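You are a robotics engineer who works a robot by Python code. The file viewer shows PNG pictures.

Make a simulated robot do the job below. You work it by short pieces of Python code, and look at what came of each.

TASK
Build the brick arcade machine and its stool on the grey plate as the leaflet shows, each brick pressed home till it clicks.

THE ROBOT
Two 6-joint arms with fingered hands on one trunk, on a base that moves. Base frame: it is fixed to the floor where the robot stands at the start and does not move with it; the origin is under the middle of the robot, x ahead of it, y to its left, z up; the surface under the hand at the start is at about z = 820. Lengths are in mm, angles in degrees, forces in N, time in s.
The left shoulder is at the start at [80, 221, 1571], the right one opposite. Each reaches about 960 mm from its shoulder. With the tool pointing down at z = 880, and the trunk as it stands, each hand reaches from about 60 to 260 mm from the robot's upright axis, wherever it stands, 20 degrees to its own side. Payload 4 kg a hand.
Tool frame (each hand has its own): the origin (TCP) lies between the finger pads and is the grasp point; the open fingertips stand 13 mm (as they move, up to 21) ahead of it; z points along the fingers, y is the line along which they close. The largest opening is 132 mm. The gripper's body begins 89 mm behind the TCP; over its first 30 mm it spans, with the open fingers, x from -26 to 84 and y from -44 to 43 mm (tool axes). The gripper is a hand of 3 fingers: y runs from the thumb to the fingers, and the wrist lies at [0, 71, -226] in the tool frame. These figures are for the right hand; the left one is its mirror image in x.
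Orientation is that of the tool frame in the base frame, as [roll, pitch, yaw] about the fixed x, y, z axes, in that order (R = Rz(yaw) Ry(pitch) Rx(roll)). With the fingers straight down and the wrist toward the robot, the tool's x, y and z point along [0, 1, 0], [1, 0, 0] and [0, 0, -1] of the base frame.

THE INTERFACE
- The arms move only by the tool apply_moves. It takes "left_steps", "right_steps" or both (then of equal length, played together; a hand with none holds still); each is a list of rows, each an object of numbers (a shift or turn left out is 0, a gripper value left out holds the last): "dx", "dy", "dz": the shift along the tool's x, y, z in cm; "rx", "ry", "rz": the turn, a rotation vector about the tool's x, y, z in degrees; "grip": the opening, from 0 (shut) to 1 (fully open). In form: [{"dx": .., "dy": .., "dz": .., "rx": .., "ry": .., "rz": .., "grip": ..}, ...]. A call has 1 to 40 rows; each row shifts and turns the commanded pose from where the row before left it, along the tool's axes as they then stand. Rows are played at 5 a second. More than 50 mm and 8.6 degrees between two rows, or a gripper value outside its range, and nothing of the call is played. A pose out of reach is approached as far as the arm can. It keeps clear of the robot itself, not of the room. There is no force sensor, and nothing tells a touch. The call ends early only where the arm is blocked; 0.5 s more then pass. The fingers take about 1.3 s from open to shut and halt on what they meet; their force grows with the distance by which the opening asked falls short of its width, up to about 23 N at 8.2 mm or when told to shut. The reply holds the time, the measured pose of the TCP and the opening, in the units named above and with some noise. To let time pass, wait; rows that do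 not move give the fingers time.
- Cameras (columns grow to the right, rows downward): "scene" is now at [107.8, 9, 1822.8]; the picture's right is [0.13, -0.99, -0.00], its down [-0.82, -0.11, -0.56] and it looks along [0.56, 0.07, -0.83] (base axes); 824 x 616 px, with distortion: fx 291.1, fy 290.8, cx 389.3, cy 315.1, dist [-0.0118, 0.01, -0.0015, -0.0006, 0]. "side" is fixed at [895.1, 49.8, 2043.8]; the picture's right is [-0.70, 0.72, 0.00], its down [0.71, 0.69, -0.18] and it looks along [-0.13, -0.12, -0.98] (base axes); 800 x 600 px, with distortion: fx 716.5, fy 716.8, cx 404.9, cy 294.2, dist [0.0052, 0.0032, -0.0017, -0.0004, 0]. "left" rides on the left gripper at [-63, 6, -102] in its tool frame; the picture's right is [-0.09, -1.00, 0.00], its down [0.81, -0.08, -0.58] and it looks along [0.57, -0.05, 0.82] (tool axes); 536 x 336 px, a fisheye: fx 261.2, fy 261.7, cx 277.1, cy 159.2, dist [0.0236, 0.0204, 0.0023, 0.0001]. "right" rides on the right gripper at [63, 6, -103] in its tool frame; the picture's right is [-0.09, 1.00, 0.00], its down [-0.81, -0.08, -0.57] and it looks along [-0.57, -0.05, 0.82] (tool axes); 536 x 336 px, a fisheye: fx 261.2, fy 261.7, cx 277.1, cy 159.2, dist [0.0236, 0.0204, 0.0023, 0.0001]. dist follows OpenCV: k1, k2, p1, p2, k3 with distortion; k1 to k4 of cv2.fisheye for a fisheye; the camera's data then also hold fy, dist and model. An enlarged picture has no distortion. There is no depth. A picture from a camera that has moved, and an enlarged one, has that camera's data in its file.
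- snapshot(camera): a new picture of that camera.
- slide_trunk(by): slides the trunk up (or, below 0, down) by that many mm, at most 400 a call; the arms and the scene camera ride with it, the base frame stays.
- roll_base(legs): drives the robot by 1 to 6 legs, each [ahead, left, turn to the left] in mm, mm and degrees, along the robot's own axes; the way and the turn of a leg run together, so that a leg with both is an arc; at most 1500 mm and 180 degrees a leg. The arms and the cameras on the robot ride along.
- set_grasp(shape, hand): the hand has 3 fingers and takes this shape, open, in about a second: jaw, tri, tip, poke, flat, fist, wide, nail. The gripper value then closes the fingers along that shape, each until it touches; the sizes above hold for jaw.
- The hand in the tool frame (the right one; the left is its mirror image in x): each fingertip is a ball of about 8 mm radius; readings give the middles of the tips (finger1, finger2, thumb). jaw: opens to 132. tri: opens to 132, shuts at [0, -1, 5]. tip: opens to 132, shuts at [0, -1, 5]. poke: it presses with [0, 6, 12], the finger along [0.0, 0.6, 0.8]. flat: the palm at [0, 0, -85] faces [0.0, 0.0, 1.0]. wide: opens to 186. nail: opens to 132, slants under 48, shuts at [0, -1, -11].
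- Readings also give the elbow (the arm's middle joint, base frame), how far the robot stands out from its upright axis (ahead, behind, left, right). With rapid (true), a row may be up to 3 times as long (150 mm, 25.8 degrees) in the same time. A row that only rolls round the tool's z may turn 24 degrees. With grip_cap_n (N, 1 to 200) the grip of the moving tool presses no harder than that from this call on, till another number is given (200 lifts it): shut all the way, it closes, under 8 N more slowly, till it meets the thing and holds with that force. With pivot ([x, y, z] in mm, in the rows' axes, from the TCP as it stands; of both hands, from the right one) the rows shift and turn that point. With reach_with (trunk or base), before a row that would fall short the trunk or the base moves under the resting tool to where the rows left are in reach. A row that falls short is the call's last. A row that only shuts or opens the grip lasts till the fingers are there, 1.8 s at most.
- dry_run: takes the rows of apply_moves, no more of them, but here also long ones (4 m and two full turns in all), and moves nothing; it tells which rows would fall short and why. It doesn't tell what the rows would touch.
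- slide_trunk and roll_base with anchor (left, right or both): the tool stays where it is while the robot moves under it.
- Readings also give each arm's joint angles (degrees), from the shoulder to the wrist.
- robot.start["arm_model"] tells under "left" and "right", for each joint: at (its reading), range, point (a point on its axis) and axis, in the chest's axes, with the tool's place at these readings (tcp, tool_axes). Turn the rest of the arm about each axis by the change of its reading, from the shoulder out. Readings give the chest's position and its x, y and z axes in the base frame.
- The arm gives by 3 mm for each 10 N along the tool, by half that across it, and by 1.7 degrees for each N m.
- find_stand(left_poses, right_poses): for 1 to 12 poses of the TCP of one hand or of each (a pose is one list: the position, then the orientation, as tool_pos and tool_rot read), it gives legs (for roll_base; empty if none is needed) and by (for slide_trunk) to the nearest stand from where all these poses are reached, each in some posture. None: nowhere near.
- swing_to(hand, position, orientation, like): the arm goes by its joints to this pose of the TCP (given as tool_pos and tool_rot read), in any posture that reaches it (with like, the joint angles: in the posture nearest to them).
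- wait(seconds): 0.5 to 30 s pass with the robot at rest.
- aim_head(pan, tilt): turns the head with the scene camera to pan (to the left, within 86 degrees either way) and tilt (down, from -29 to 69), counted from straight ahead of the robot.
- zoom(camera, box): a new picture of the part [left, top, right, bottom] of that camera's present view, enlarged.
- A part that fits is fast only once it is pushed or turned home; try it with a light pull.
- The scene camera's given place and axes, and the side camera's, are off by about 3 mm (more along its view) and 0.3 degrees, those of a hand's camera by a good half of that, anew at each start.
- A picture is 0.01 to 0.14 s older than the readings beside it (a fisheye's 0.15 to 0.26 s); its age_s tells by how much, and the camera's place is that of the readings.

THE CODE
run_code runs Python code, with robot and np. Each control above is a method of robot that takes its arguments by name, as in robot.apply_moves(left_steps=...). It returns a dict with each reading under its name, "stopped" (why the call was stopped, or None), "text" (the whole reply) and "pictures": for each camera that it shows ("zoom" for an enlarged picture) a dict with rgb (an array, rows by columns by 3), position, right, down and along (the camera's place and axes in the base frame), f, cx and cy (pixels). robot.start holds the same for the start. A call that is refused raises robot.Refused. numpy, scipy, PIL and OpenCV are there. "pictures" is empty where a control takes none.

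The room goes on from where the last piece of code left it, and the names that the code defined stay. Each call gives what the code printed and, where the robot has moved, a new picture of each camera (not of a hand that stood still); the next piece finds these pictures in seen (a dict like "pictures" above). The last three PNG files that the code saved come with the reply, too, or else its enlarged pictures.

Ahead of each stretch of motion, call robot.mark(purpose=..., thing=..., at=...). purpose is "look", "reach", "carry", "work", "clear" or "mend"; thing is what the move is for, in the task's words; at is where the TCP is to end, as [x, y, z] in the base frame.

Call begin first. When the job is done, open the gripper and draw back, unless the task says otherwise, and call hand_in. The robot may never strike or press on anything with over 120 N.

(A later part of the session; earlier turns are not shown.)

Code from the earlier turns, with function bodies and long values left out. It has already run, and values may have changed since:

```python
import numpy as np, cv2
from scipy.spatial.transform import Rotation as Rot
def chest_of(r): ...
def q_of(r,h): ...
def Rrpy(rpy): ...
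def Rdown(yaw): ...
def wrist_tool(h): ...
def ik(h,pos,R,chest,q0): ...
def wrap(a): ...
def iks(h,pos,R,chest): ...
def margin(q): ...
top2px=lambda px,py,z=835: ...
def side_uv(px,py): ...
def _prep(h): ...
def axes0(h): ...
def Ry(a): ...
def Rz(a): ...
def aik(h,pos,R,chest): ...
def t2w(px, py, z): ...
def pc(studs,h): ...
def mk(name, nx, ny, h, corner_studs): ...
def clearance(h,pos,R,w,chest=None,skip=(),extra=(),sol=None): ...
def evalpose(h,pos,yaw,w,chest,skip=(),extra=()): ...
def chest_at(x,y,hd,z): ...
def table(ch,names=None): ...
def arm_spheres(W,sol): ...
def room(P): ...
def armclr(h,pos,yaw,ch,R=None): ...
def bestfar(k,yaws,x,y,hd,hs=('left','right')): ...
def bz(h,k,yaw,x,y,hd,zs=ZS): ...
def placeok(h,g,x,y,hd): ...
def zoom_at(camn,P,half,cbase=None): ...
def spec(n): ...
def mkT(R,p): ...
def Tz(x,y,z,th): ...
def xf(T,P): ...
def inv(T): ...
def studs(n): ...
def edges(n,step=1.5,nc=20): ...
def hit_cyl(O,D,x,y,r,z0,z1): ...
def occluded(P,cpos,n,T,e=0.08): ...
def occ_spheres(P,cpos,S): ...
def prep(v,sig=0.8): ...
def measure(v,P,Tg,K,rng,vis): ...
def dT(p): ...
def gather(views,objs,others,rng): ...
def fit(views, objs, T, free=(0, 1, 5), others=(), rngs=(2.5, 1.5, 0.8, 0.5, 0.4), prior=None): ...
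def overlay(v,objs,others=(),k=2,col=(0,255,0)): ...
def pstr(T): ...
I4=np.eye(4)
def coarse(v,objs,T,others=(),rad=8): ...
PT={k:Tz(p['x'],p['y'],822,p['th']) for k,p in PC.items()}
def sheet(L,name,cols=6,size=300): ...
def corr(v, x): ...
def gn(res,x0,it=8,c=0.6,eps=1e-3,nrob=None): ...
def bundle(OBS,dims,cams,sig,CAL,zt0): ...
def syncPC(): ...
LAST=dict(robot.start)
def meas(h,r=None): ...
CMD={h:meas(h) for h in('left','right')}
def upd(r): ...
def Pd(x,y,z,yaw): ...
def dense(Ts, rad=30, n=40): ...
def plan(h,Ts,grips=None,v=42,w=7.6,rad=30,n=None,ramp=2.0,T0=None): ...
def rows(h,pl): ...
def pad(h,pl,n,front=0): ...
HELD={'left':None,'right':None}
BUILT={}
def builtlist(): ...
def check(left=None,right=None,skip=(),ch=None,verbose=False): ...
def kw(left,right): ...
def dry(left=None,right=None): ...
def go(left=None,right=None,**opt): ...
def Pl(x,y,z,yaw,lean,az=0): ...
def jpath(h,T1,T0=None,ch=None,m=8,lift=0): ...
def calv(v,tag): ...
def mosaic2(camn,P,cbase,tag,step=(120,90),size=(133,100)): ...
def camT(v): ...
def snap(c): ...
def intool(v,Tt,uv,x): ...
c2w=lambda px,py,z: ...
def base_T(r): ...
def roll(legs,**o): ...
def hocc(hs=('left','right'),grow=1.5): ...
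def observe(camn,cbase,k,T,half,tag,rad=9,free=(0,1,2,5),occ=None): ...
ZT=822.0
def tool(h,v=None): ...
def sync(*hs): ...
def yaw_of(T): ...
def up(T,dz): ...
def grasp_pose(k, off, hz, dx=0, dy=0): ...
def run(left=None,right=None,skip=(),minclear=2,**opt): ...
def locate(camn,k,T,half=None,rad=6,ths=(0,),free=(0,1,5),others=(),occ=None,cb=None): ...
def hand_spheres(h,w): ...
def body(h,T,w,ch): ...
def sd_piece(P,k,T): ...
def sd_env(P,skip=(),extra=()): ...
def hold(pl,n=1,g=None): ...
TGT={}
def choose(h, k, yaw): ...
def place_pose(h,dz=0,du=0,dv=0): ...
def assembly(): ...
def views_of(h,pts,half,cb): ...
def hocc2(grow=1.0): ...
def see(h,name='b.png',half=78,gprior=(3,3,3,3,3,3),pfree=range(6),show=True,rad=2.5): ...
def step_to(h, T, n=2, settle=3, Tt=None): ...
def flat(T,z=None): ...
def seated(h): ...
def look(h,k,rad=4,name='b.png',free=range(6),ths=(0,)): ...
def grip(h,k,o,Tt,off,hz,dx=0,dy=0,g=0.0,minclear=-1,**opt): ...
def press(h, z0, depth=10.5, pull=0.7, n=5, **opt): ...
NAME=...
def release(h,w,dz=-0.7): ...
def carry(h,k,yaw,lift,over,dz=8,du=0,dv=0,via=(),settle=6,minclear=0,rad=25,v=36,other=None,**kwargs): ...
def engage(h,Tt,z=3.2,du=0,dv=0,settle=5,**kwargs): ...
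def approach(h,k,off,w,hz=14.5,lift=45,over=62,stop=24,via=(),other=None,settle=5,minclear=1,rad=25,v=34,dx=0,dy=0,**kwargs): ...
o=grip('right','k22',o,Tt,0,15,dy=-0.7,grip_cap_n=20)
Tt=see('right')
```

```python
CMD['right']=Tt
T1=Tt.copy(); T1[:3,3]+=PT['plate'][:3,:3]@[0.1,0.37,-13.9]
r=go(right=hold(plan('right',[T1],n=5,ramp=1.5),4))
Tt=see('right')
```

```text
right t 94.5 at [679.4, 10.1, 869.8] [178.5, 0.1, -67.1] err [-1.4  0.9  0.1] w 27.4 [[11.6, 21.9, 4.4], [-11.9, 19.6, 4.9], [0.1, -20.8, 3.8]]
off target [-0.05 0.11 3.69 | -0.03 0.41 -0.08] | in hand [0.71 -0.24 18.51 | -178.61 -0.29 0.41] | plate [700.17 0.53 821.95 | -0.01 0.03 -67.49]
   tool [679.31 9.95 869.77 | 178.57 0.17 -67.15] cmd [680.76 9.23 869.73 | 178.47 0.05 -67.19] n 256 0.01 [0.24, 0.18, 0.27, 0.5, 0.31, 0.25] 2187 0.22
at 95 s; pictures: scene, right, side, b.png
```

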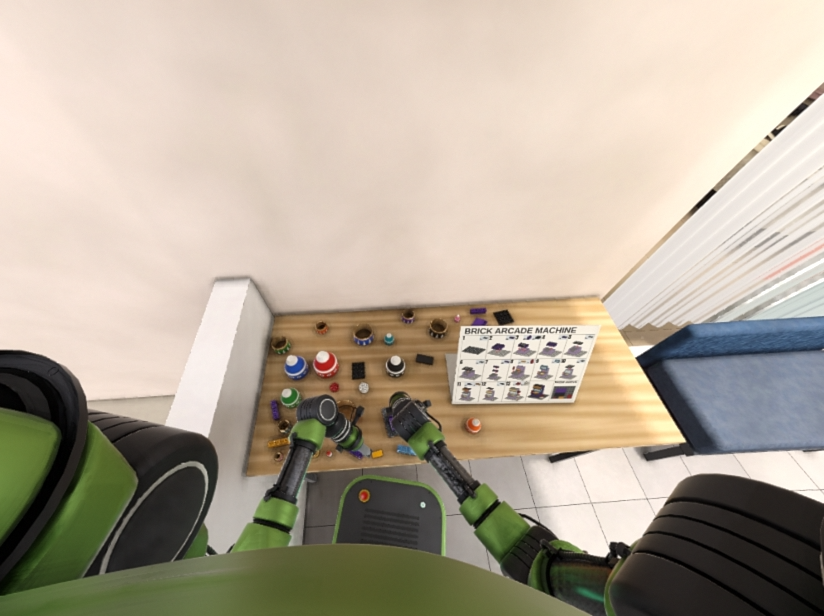

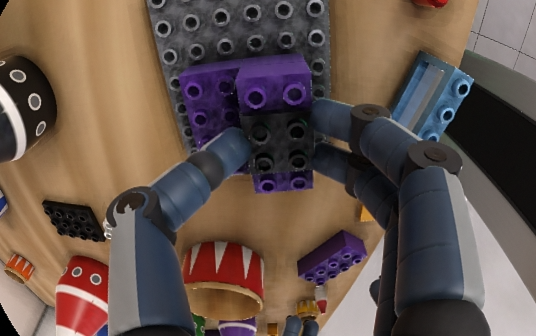

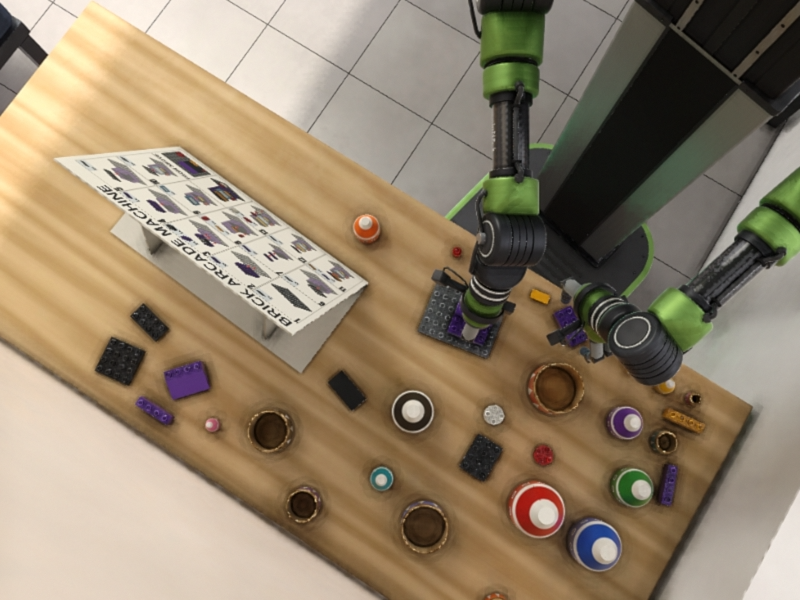

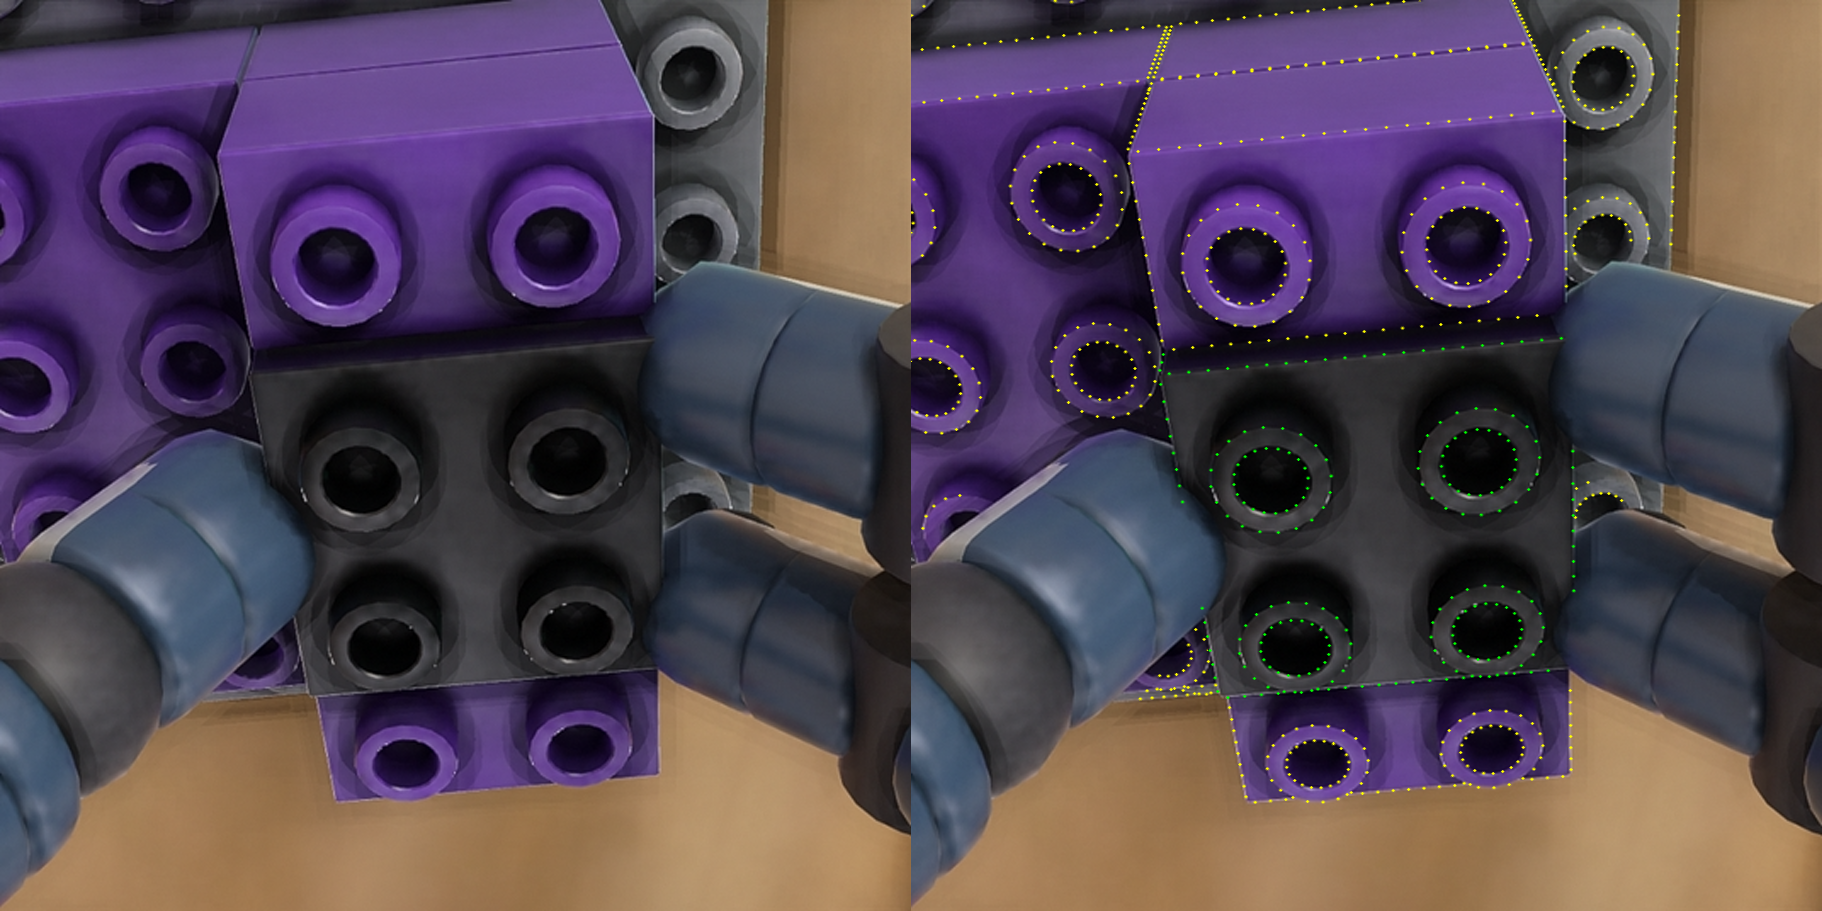

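```python
r=press('right',3.0,depth=8.5,n=5,pull=0.2)
Tt=see('right',rad=3.5)
```

```text
right t 97.6 at [679.9, 10.3, 867.9] [178.5, 0.1, -67.1] err [-0.9  1.1  1. ] w 27.7 [[11.6, 21.9, 4.4], [-11.5, 21.3, 4.6], [0.1, -20.8, 3.8]]
off target [0.57 -0.00 0.74 | -0.02 -0.04 -0.02] | in hand [1.34 0.06 17.70 | -179.18 -0.06 0.33] | plate [699.54 1.06 822.35 | -0.65 0.11 -67.55]
   tool [679.12 10.71 866.60 | 178.52 0.02 -67.24] cmd [680.76 9.23 866.93 | 178.47 0.05 -67.19] n 255 0.02 [0.25, 0.15, 0.28, 0.42, 0.32, 0.26] 2178 0.22
at 98 s; pictures: scene, side, b.png
```

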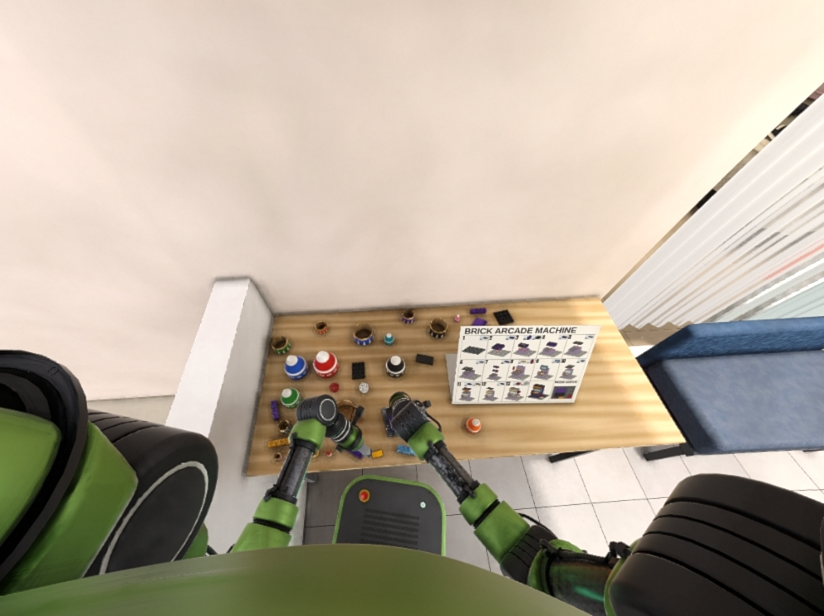

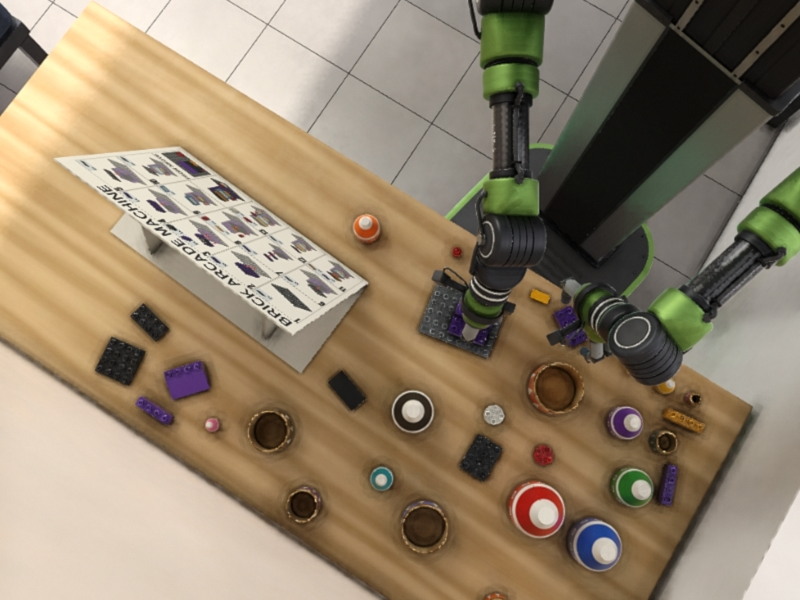

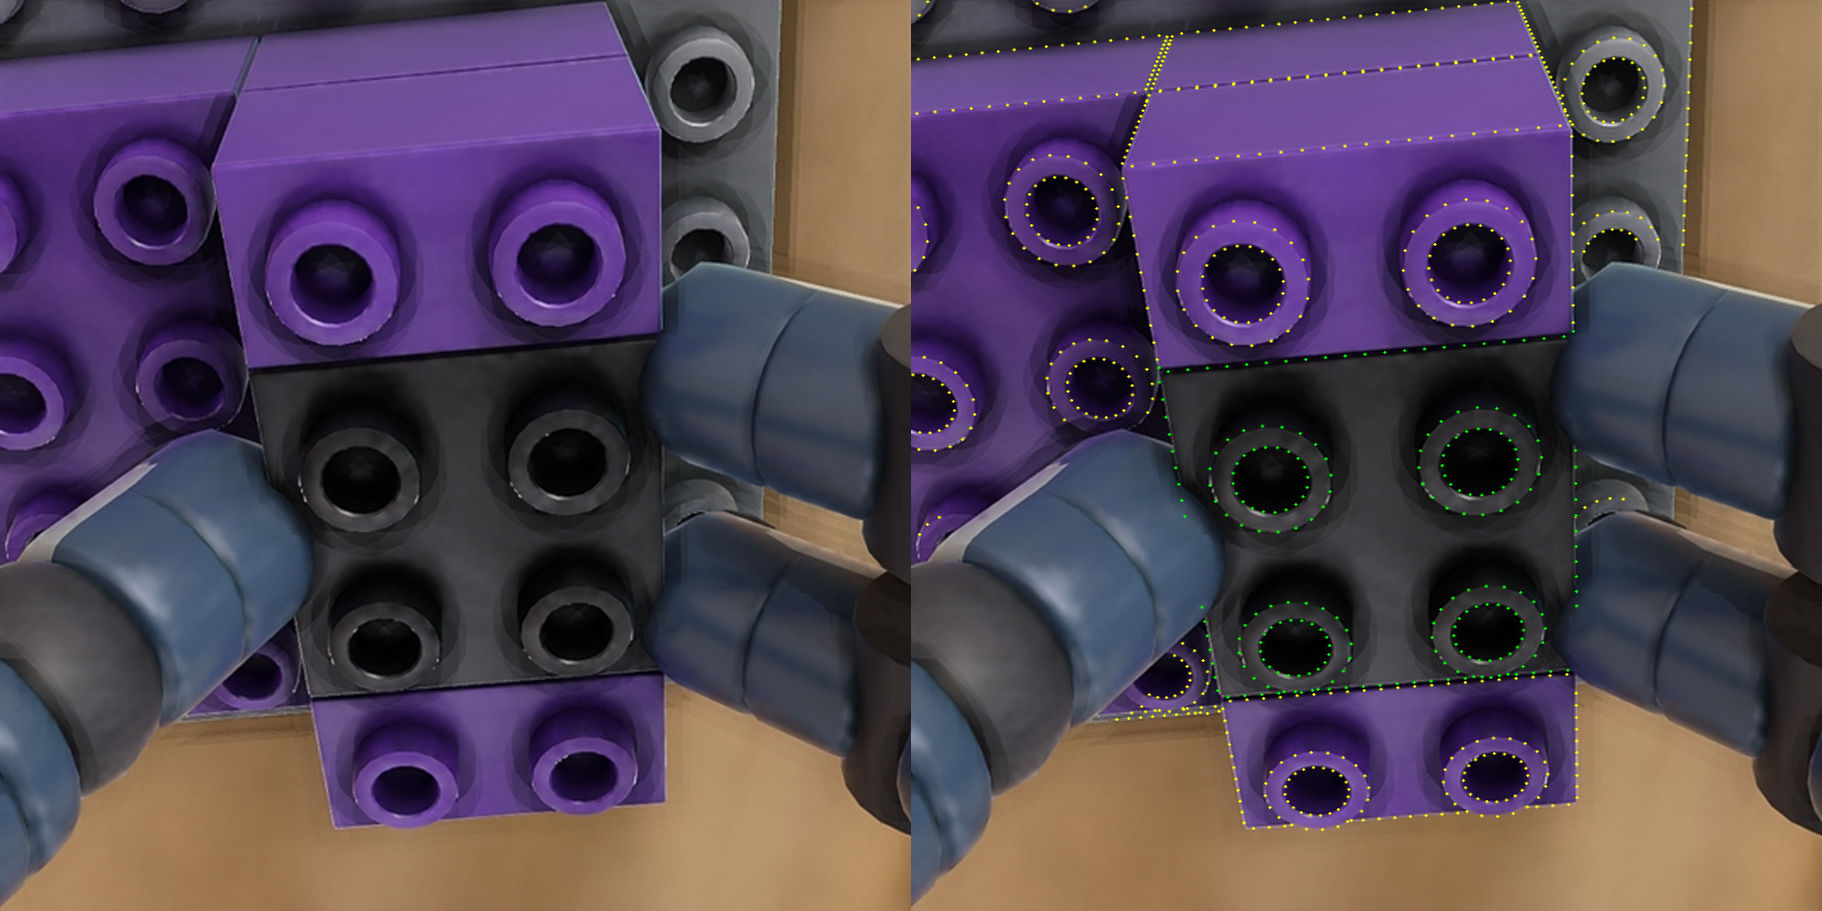

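```python
def seat(k,V=None,Tp=None):
    V=V or see.V[:1]; Tp=PT['plate'] if Tp is None else Tp; Tl=BUILT.get(k,TGT.get(k)); oth=[(n,Tp@T) for n,T in assembly() if n!=k]; out=[]
    for z0 in(0,1.5):
        T,inf=fit(V,[(k,I4)],Tp@Tl@Tz(0,0,z0,0),free=(2,),rngs=(1.0,0.6,0.4,0.3),others=oth); T,inf=fit(V,[(k,I4)],T,free=(2,3,4),rngs=(0.4,0.3),others=oth,prior=(1,1,3,1,1,1))
        E=inv(Tp@Tl)@T; out.append('z %.2f tilt %s n %d'%(E[2,3],np.degrees(Rot.from_matrix(E[:3,:3]).as_rotvec())[:2].round(2),inf['n']))
    print('seat',k,out)
for k in('k22','p12R','p12L','p24L'): seat(k)
```

```text
seat k22 ['z 0.03 tilt [-0.12  0.02] n 228', 'z 0.03 tilt [-0.12  0.02] n 228']
seat p12R ['z 0.09 tilt [ 0.01 -0.01] n 191', 'z 0.09 tilt [ 0.01 -0.01] n 191']
seat p12L ['z -0.33 tilt [-0.6   0.15] n 165', 'z -0.33 tilt [-0.59  0.15] n 165']
seat p24L ['z 0.07 tilt [0.23 0.06] n 176', 'z 0.06 tilt [0.23 0.05] n 176']
at 98 s; pictures: none, as the robot has not moved
```

```python
def evalfar(h,k,yaw,x,y,hd,z,hz=14):
    T=PT[k]; ch=chest_at(x,y,hd,z); out=[]
    for dz in(0,110):
        pos=np.array([T[0,3],T[1,3],ZT+hz+dz]); s=aik(h,pos,Rdown(yaw),ch)
        if not s: return -99,0,0,0
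        mg,cl=armclr(h,pos,yaw,ch); out.append((mg,cl,s[0][0][5]))
    mg=min(o[0] for o in out); return min(4*mg,out[0][1]),round(mg),round(out[0][1]),int(np.sign(out[0][2]))*(1 if h=='right' else -1)
def bestz(h,k,yaw,x,y,hd,sign):
    L=[(evalfar(h,k,yaw,x,y,hd,z),z) for z in range(1400,1590,15)]; L=[(round(e[0]),e[1],e[2],z) for e,z in L if e[3]==sign]
    return max(L) if L else (-99,)
for nm,A,B in[('trip1',('right','k24',-179.2,-1),('left','p14R',-77.8,1)),('trip2',('right','slope',-118.85,-1),('left','k44',-158.9,-1))]:
    R=[]
    for hd in(-20,-10,0,10):
        for x in(440,480,520,560):
            for y in(-160,-120,-80,-40,0,40):
                a=bestz(*A[:3],x,y,hd,A[3]); b=bestz(*B[:3],x,y,hd,B[3]); R.append((min(a[0],b[0]),x,y,hd,a,b))
    print(nm); [print('  ',r) for r in sorted(R,reverse=True)[:4]]
    print('  best A',sorted(R,key=lambda r:-r[4][0])[:3]); print('  best B',sorted(R,key=lambda r:-r[5][0])[:3])
```

```text
trip1
   (26, 560, 0, -20, (26, 13, 26, 1550), (46, 17, 46, 1445))
   (25, 560, -160, -10, (25, 19, 25, 1580), (47, 17, 47, 1535))
   (25, 560, -160, -20, (25, 11, 25, 1550), (47, 31, 47, 1550))
   (25, 520, -160, 0, (25, 19, 25, 1580), (36, 13, 36, 1445))
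  best A [(-99, 520, 40, 0, (35, 12, 35, 1580), (-99,)), (-99, 560, 40, -10, (33, 14, 33, 1580), (-99,)), (-99, 480, 0, 10, (32, 14, 32, 1580), (-99,))]
  best B [(2, 480, -160, -20, (2, 13, 2, 1445), (48, 17, 48, 1505)), (18, 520, -160, -20, (18, 10, 18, 1505), (47, 22, 47, 1535)), (13, 520, -120, -20, (13, 14, 13, 1505), (47, 16, 47, 1520))]
trip2
   (12, 560, -120, -20, (12, 10, 12, 1580), (29, 9, 29, 1520))
   (11, 520, -120, -10, (11, 12, 11, 1580), (27, 9, 27, 1415))
   (9, 480, -160, -10, (9, 3, 9, 1535), (29, 7, 29, 1400))
   (7, 560, -160, -20, (7, 13, 7, 1565), (30, 19, 30, 1535))
  best A [(-99, 440, -160, 10, (16, 4, 17, 1580), (-99,)), (12, 560, -120, -20, (12, 10, 12, 1580), (29, 9, 29, 1520)), (11, 520, -120, -10, (11, 12, 11, 1580), (27, 9, 27, 1415))]
  best B [(-4, 520, -160, -20, (-4, 16, -4, 1520), (31, 14, 31, 1505)), (-9, 480, -160, -20, (-9, 13, -9, 1475), (30, 13, 30, 1460)), (7, 560, -160, -20, (7, 13, 7, 1565), (30, 19, 30, 1535))]
at 98 s; pictures: none, as the robot has not moved
```

```python
release('right',42,dz=-0.6)
CMD['left']=tool('left')
pr=plan('right',[up(CMD['right'],55),Pd(650,-140,985,-135)],[None,74/132],rad=35,v=36)
o,Tt=approach('left','p24F',-90,73,lift=0,over=36,other=pr,v=8)
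```

```text
right t 98.9 at [679.8, 10.2, 868.1] [178.5, 0.1, -67.1] err [-1.   1.   1.8] w 42.2 [[12.0, 29.2, 4.7], [-12.2, 29.8, 4.5], [0.2, -29.5, 3.6]]
at grasp {'n': 1, 'clear': (9.8, 'otile', 'fing', 0), 'margin': (28, 0), 'jump': 0, 'q': [-4, -22, 94, 38, -87, 65]}
{'left': {'n': 11, 'clear': (14.1, 'p24F', 'fing', 5), 'margin': (22, 0), 'jump': 1, 'q': [-4, -24, 99, 38, -90, 67]}, 'right': {'n': 13, 'clear': (4.1, 'k22', 'fing', 0), 'margin': (19, 1), 'jump': 9, 'q': [-33, -23, 119, -39, -87, -103]}, 'arms': 51} 
left t 102.4 at [583.2, 143.2, 865.9] [-179.7, 0.1, 159.4] err [-0.5 -0.   0.8] w 71.5 [[-12.3, 43.7, 5.0], [11.8, 44.2, 5.2], [-0.1, -46.0, 4.4]]
right t 102.4 at [647.3, -141.1, 986.9] [-179.9, 0.1, -134.9] err [-2.7 -1.1  1.9] w 73.0 [[12.0, 44.9, 4.8], [-12.7, 45.5, 5.5], [-0.3, -46.1, 4.1]]
p24F [584.19 140.80 822.58 | 0.28 0.27 -110.94] was [583.46 142.67 822.00 | 0.00 0.00 -110.84] s 7.5 517 517 0.01 | in tool [-1.50 -1.79 43.42 | -179.76 -0.49 -89.71]
at 102 s; pictures: scene, right, left, side, b.png
```

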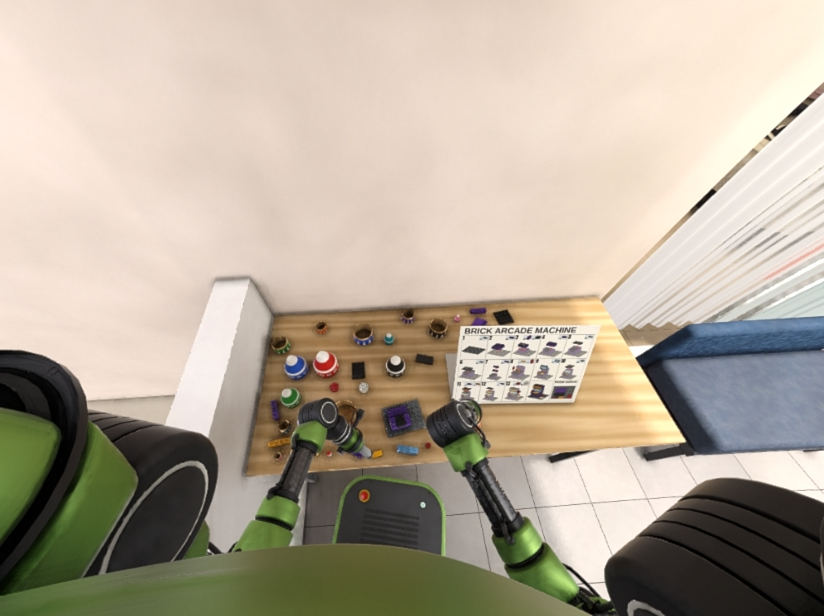

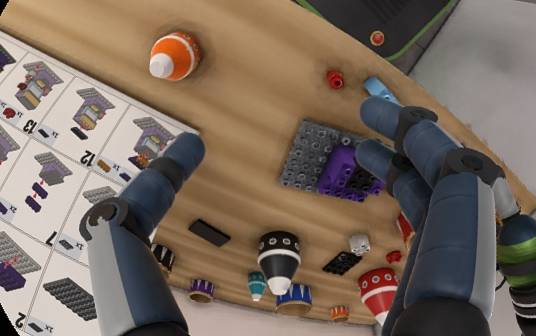

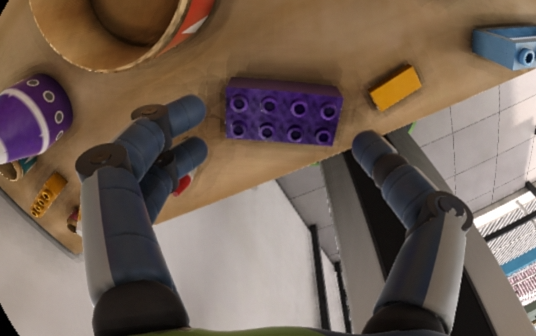

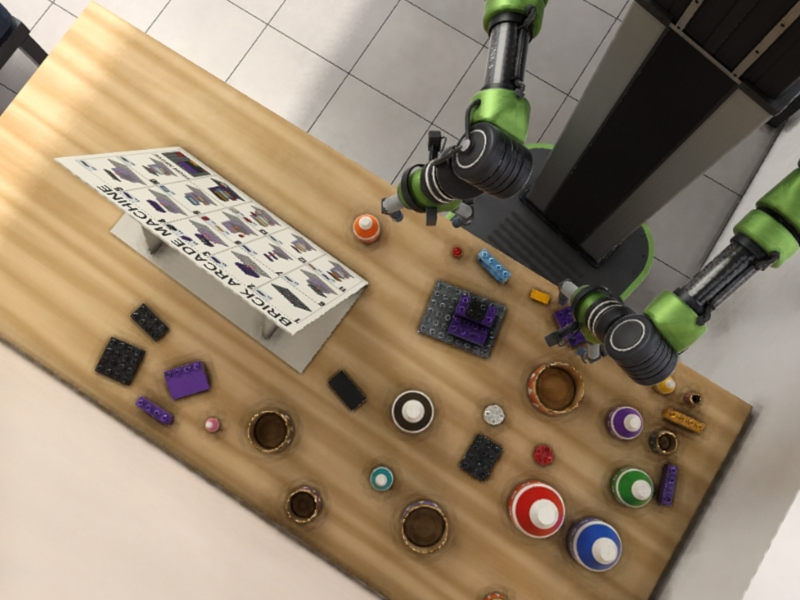

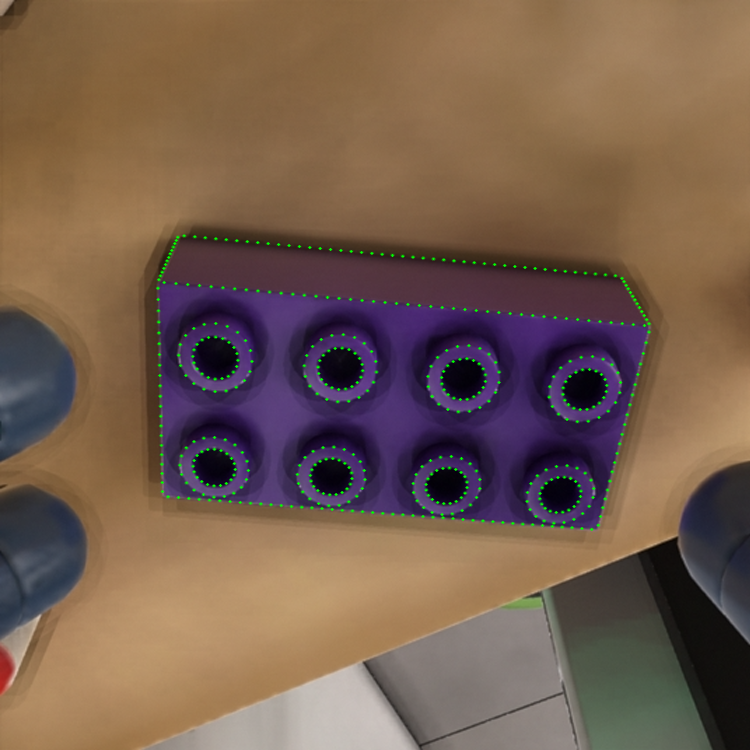

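```python
o=grip('left','p24F',o,Tt,-90,13.5,dx=-1,grip_cap_n=200)
assert 55<LAST['left_gripper_width']<64
Tt=carry('left','p24F',-157,72,42,dz=8,dv=3.5,minclear=-1)
```

```text
{'left': {'n': 9, 'clear': (7.7, 'otile', 'fing', 4), 'margin': (25, 0), 'jump': 2, 'q': [-4, -22, 94, 38, -86, 65]}, 'arms': 175}
left t 105.1 at [585.1, 142.5, 839.6] [179.8, -0.3, 158.9] err [-0.2  1.5 -1.1] w 57.7 [[-11.3, 38.3, 5.1], [12.6, 38.4, 5.0], [-0.4, -37.0, 4.0]]
p24F [583.42 142.40 821.42 | 0.34 -0.29 -110.93] was [584.19 140.80 822.58 | 0.00 0.00 -110.94] s 7.2 473 479 0.02 | in tool [0.05 0.28 18.55 | -179.40 0.43 -90.17]
{'left': {'n': 18, 'clear': (1.5, 'p12L', 'fing', 11), 'margin': (22, 2), 'jump': 10, 'q': [-25, -8, 89, 33, -54, 124]}, 'arms': 81} 
left t 108.8 at [712.0, 22.7, 874.6] [179.7, -0.5, -157.8] err [ 0.2 -0.3  0.5] w 57.7 [[-11.3, 38.3, 5.1], [12.6, 38.4, 5.0], [-0.4, -37.0, 4.0]]
off target [-0.26 1.31 8.82 | -0.36 -0.42 -0.04] | in hand [0.20 0.43 18.51 | -179.90 0.81 -90.28] | plate [700.42 1.94 821.72 | -0.07 -0.16 -67.46]
   tool [710.72 23.38 874.57 | 179.77 -0.53 -157.78] cmd [711.84 23.00 874.15 | 179.58 -0.60 -157.72] n 483 0.02 [0.08, 0.1, 0.12, 0.17, 0.23, 0.14] 2398 0.21
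at 109 s; pictures: scene, left, side, b.png
```

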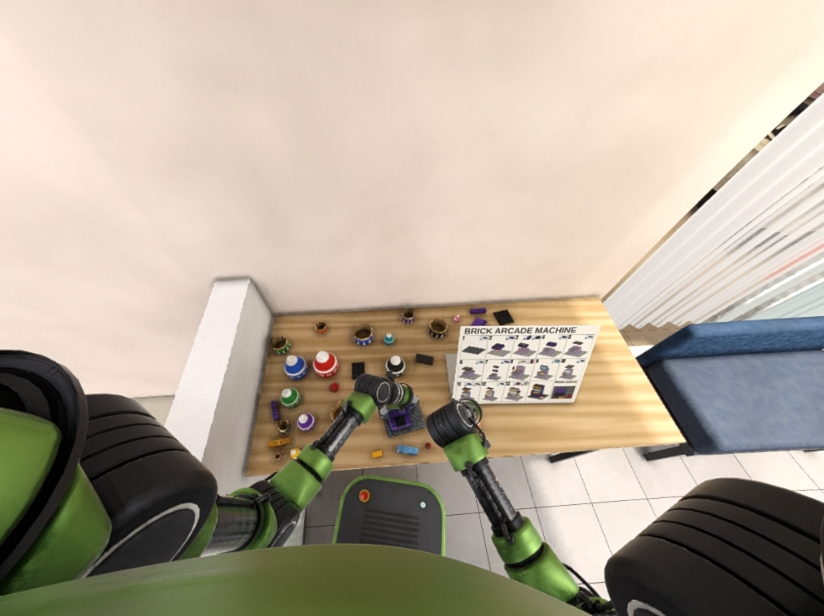

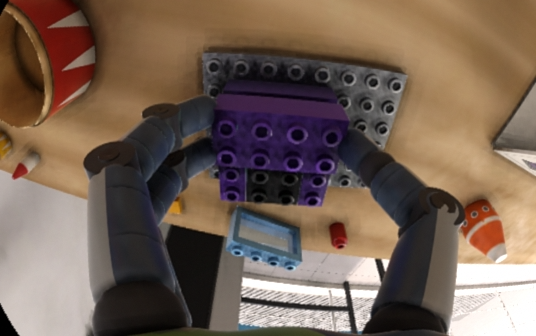

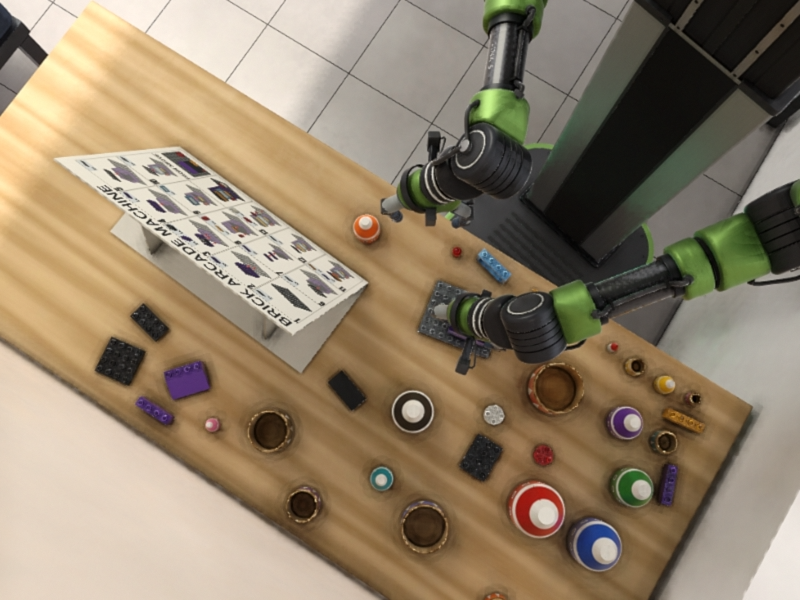

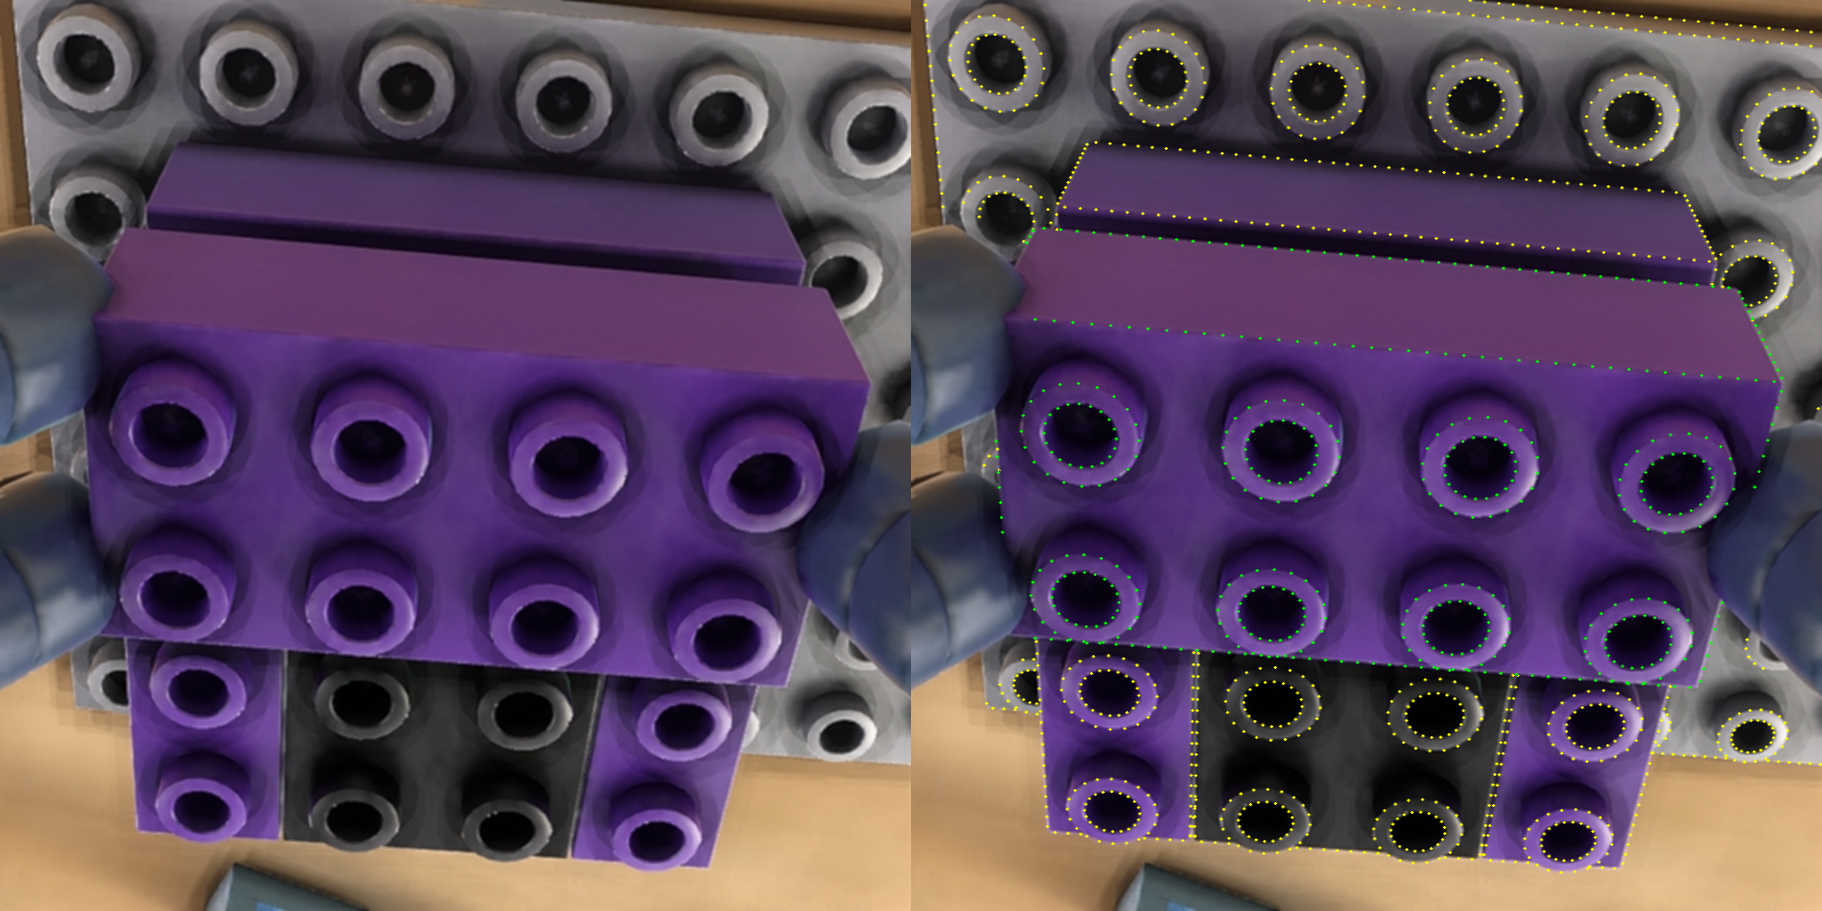

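```python
def setdown(h,Tt,depth,z=2.9,pull=0.3,tol=0.45,du=0,dv=0,**opt):
    k=HELD[h][0]; Tt=engage(h,Tt,z=z,du=du,dv=dv,show=False); E=see.E
    if max(abs(E[0,3]),abs(E[1,3]))>tol or E[2,3]>4.7 or abs(yaw_of(E))>0.8:
        print('not centred; not pressed'); return see(h)
    press(h,z,depth=depth,pull=pull,**opt); Tt=see(h,rad=3.5); seat(k); return Tt
Tt=setdown('left',Tt,10.5,dv=0.1)
```

```text
left t 110.7 at [708.9, 22.2, 869.2] [179.3, 0.0, -157.8] err [-0.7 -0.3  0.5] w 57.7 [[-11.3, 38.3, 5.1], [12.6, 38.4, 5.0], [-0.4, -37.0, 4.0]]
off target [0.02 0.05 3.77 | -0.07 0.03 -0.04] | in hand [0.32 0.47 18.44 | 179.85 0.81 -90.25] | plate [701.24 1.41 821.38 | -0.06 -0.20 -67.49]
   tool [710.48 21.91 869.11 | 179.36 0.03 -157.77] cmd [709.64 22.48 868.65 | 179.34 -0.17 -157.73] n 482 0.01 [0.07, 0.09, 0.12, 0.17, 0.22, 0.13] 2387 0.22
left t 113.8 at [710.2, 21.9, 866.4] [179.4, 0.0, -157.8] err [ 0.6 -0.6  0.3] w 58.6 [[-12.1, 39.0, 5.0], [12.2, 39.5, 5.6], [0.1, -34.2, 3.9]]
off target [0.02 -0.09 1.79 | -5.75 -0.00 -0.04] | in hand [1.69 1.54 16.67 | 174.28 0.77 -90.17] | plate [699.08 1.53 822.13 | -0.10 -0.16 -67.54]
   tool [709.95 21.54 866.09 | 179.40 -0.13 -157.76] cmd [709.64 22.48 866.05 | 179.34 -0.17 -157.73] n 481 0.06 [0.08, 0.07, 0.11, 0.14, 0.23, 0.11] 2360 0.2
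seat p24F ['z 0.78 tilt [ 0.36 -0.1 ] n 369', 'z 0.78 tilt [ 0.33 -0.13] n 369']
at 114 s; pictures: scene, left, side, b.png
```

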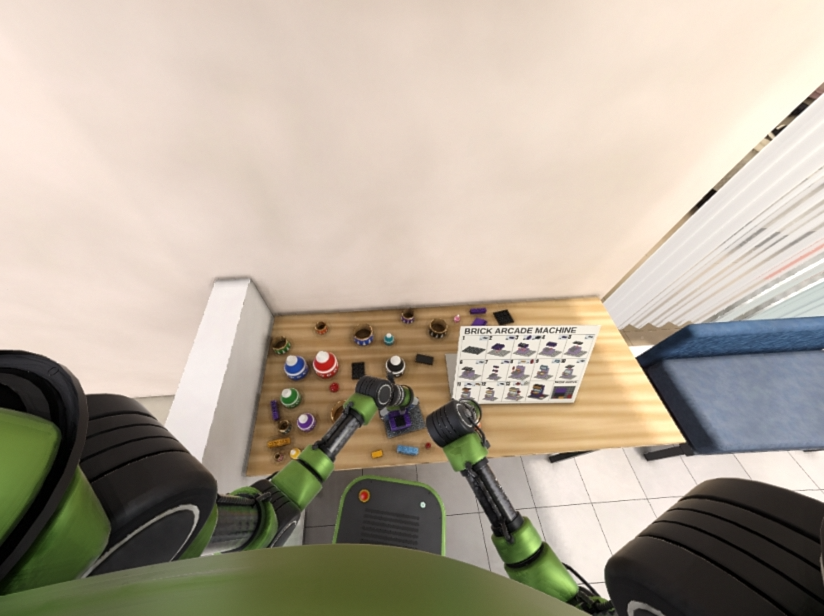

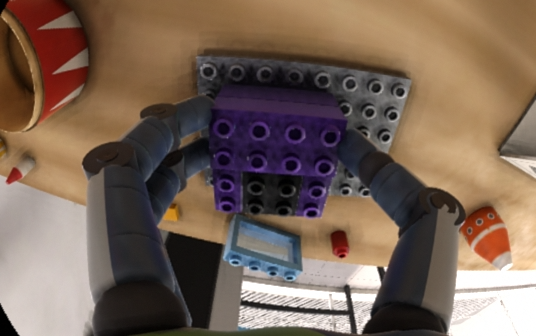

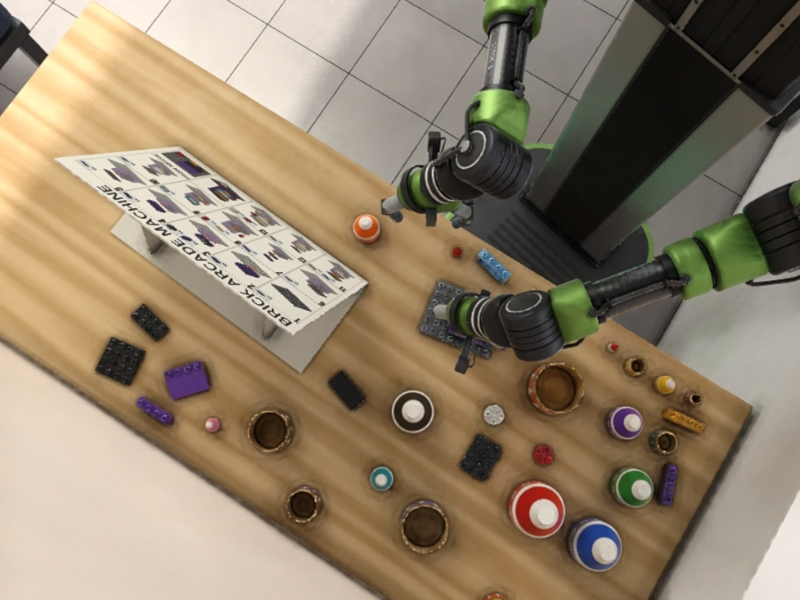

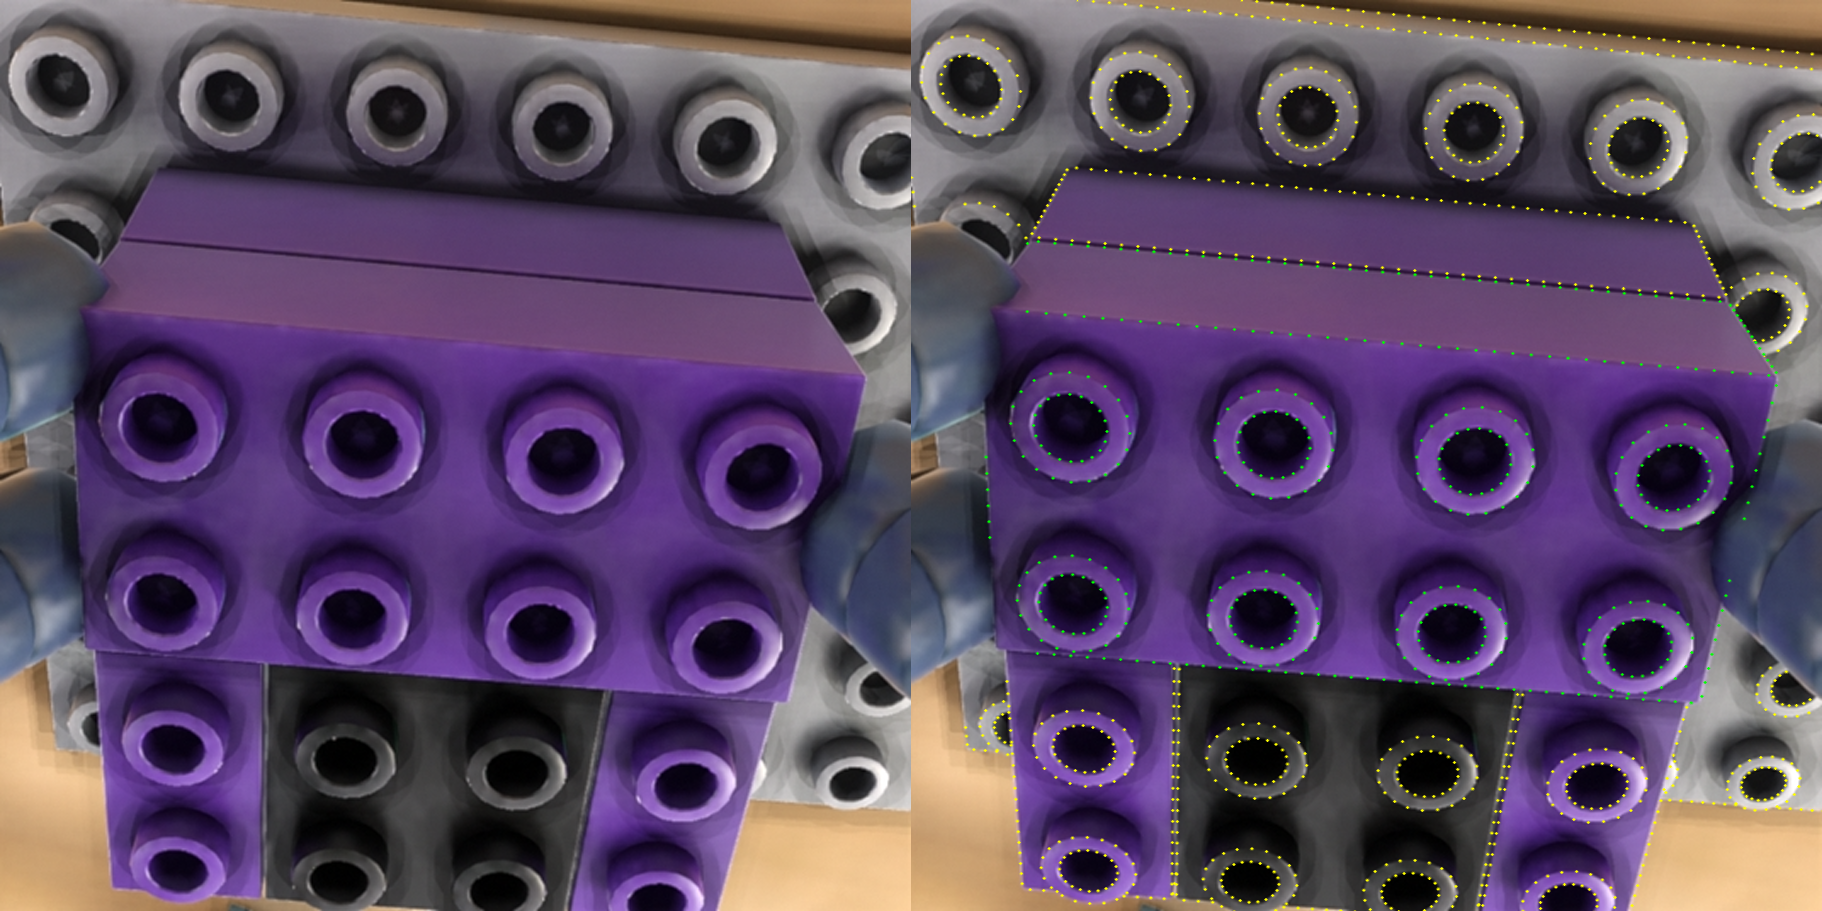

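```python
robot.mark(purpose='work',thing='purple 2x4 brick',at=place_pose('left')[:3,3].round().tolist())
CMD['left']=Tt; S=place_pose('left',0); print(pstr(S))
A=up(Tt,-7); B=up(S,-9.5)
pl=hold(plan('left',[A],n=2,ramp=0.5)+plan('left',[B],n=5,ramp=1,T0=A),3)
r=go(left=pl)
Tt=see('left',rad=3.5); seat('p24F')
```

```text
[708.47 20.94 864.39 | 179.38 5.61 -157.70]
left t 115.9 at [711.4, 19.7, 862.7] [179.3, 5.8, -157.8] err [ 2.9 -1.2  7.8] w 58.6 [[-12.1, 39.0, 5.0], [12.2, 39.5, 5.6], [0.1, -34.2, 3.9]]
off target [-0.01 -0.11 1.56 | -4.63 0.10 -0.08] | in hand [2.67 2.29 14.58 | 169.46 0.70 -90.00] | plate [700.73 2.62 821.45 | -0.20 -0.17 -67.60]
   tool [711.43 21.77 863.26 | 179.38 5.71 -157.68] cmd [708.47 20.94 854.89 | 179.38 5.61 -157.70] n 485 0.07 [0.08, 0.06, 0.11, 0.14, 0.24, 0.1] 2403 0.21
seat p24F ['z 1.33 tilt [-3.22  0.05] n 383', 'z 1.28 tilt [-3.08  0.04] n 374']
at 116 s; pictures: scene, left, side, b.png
```

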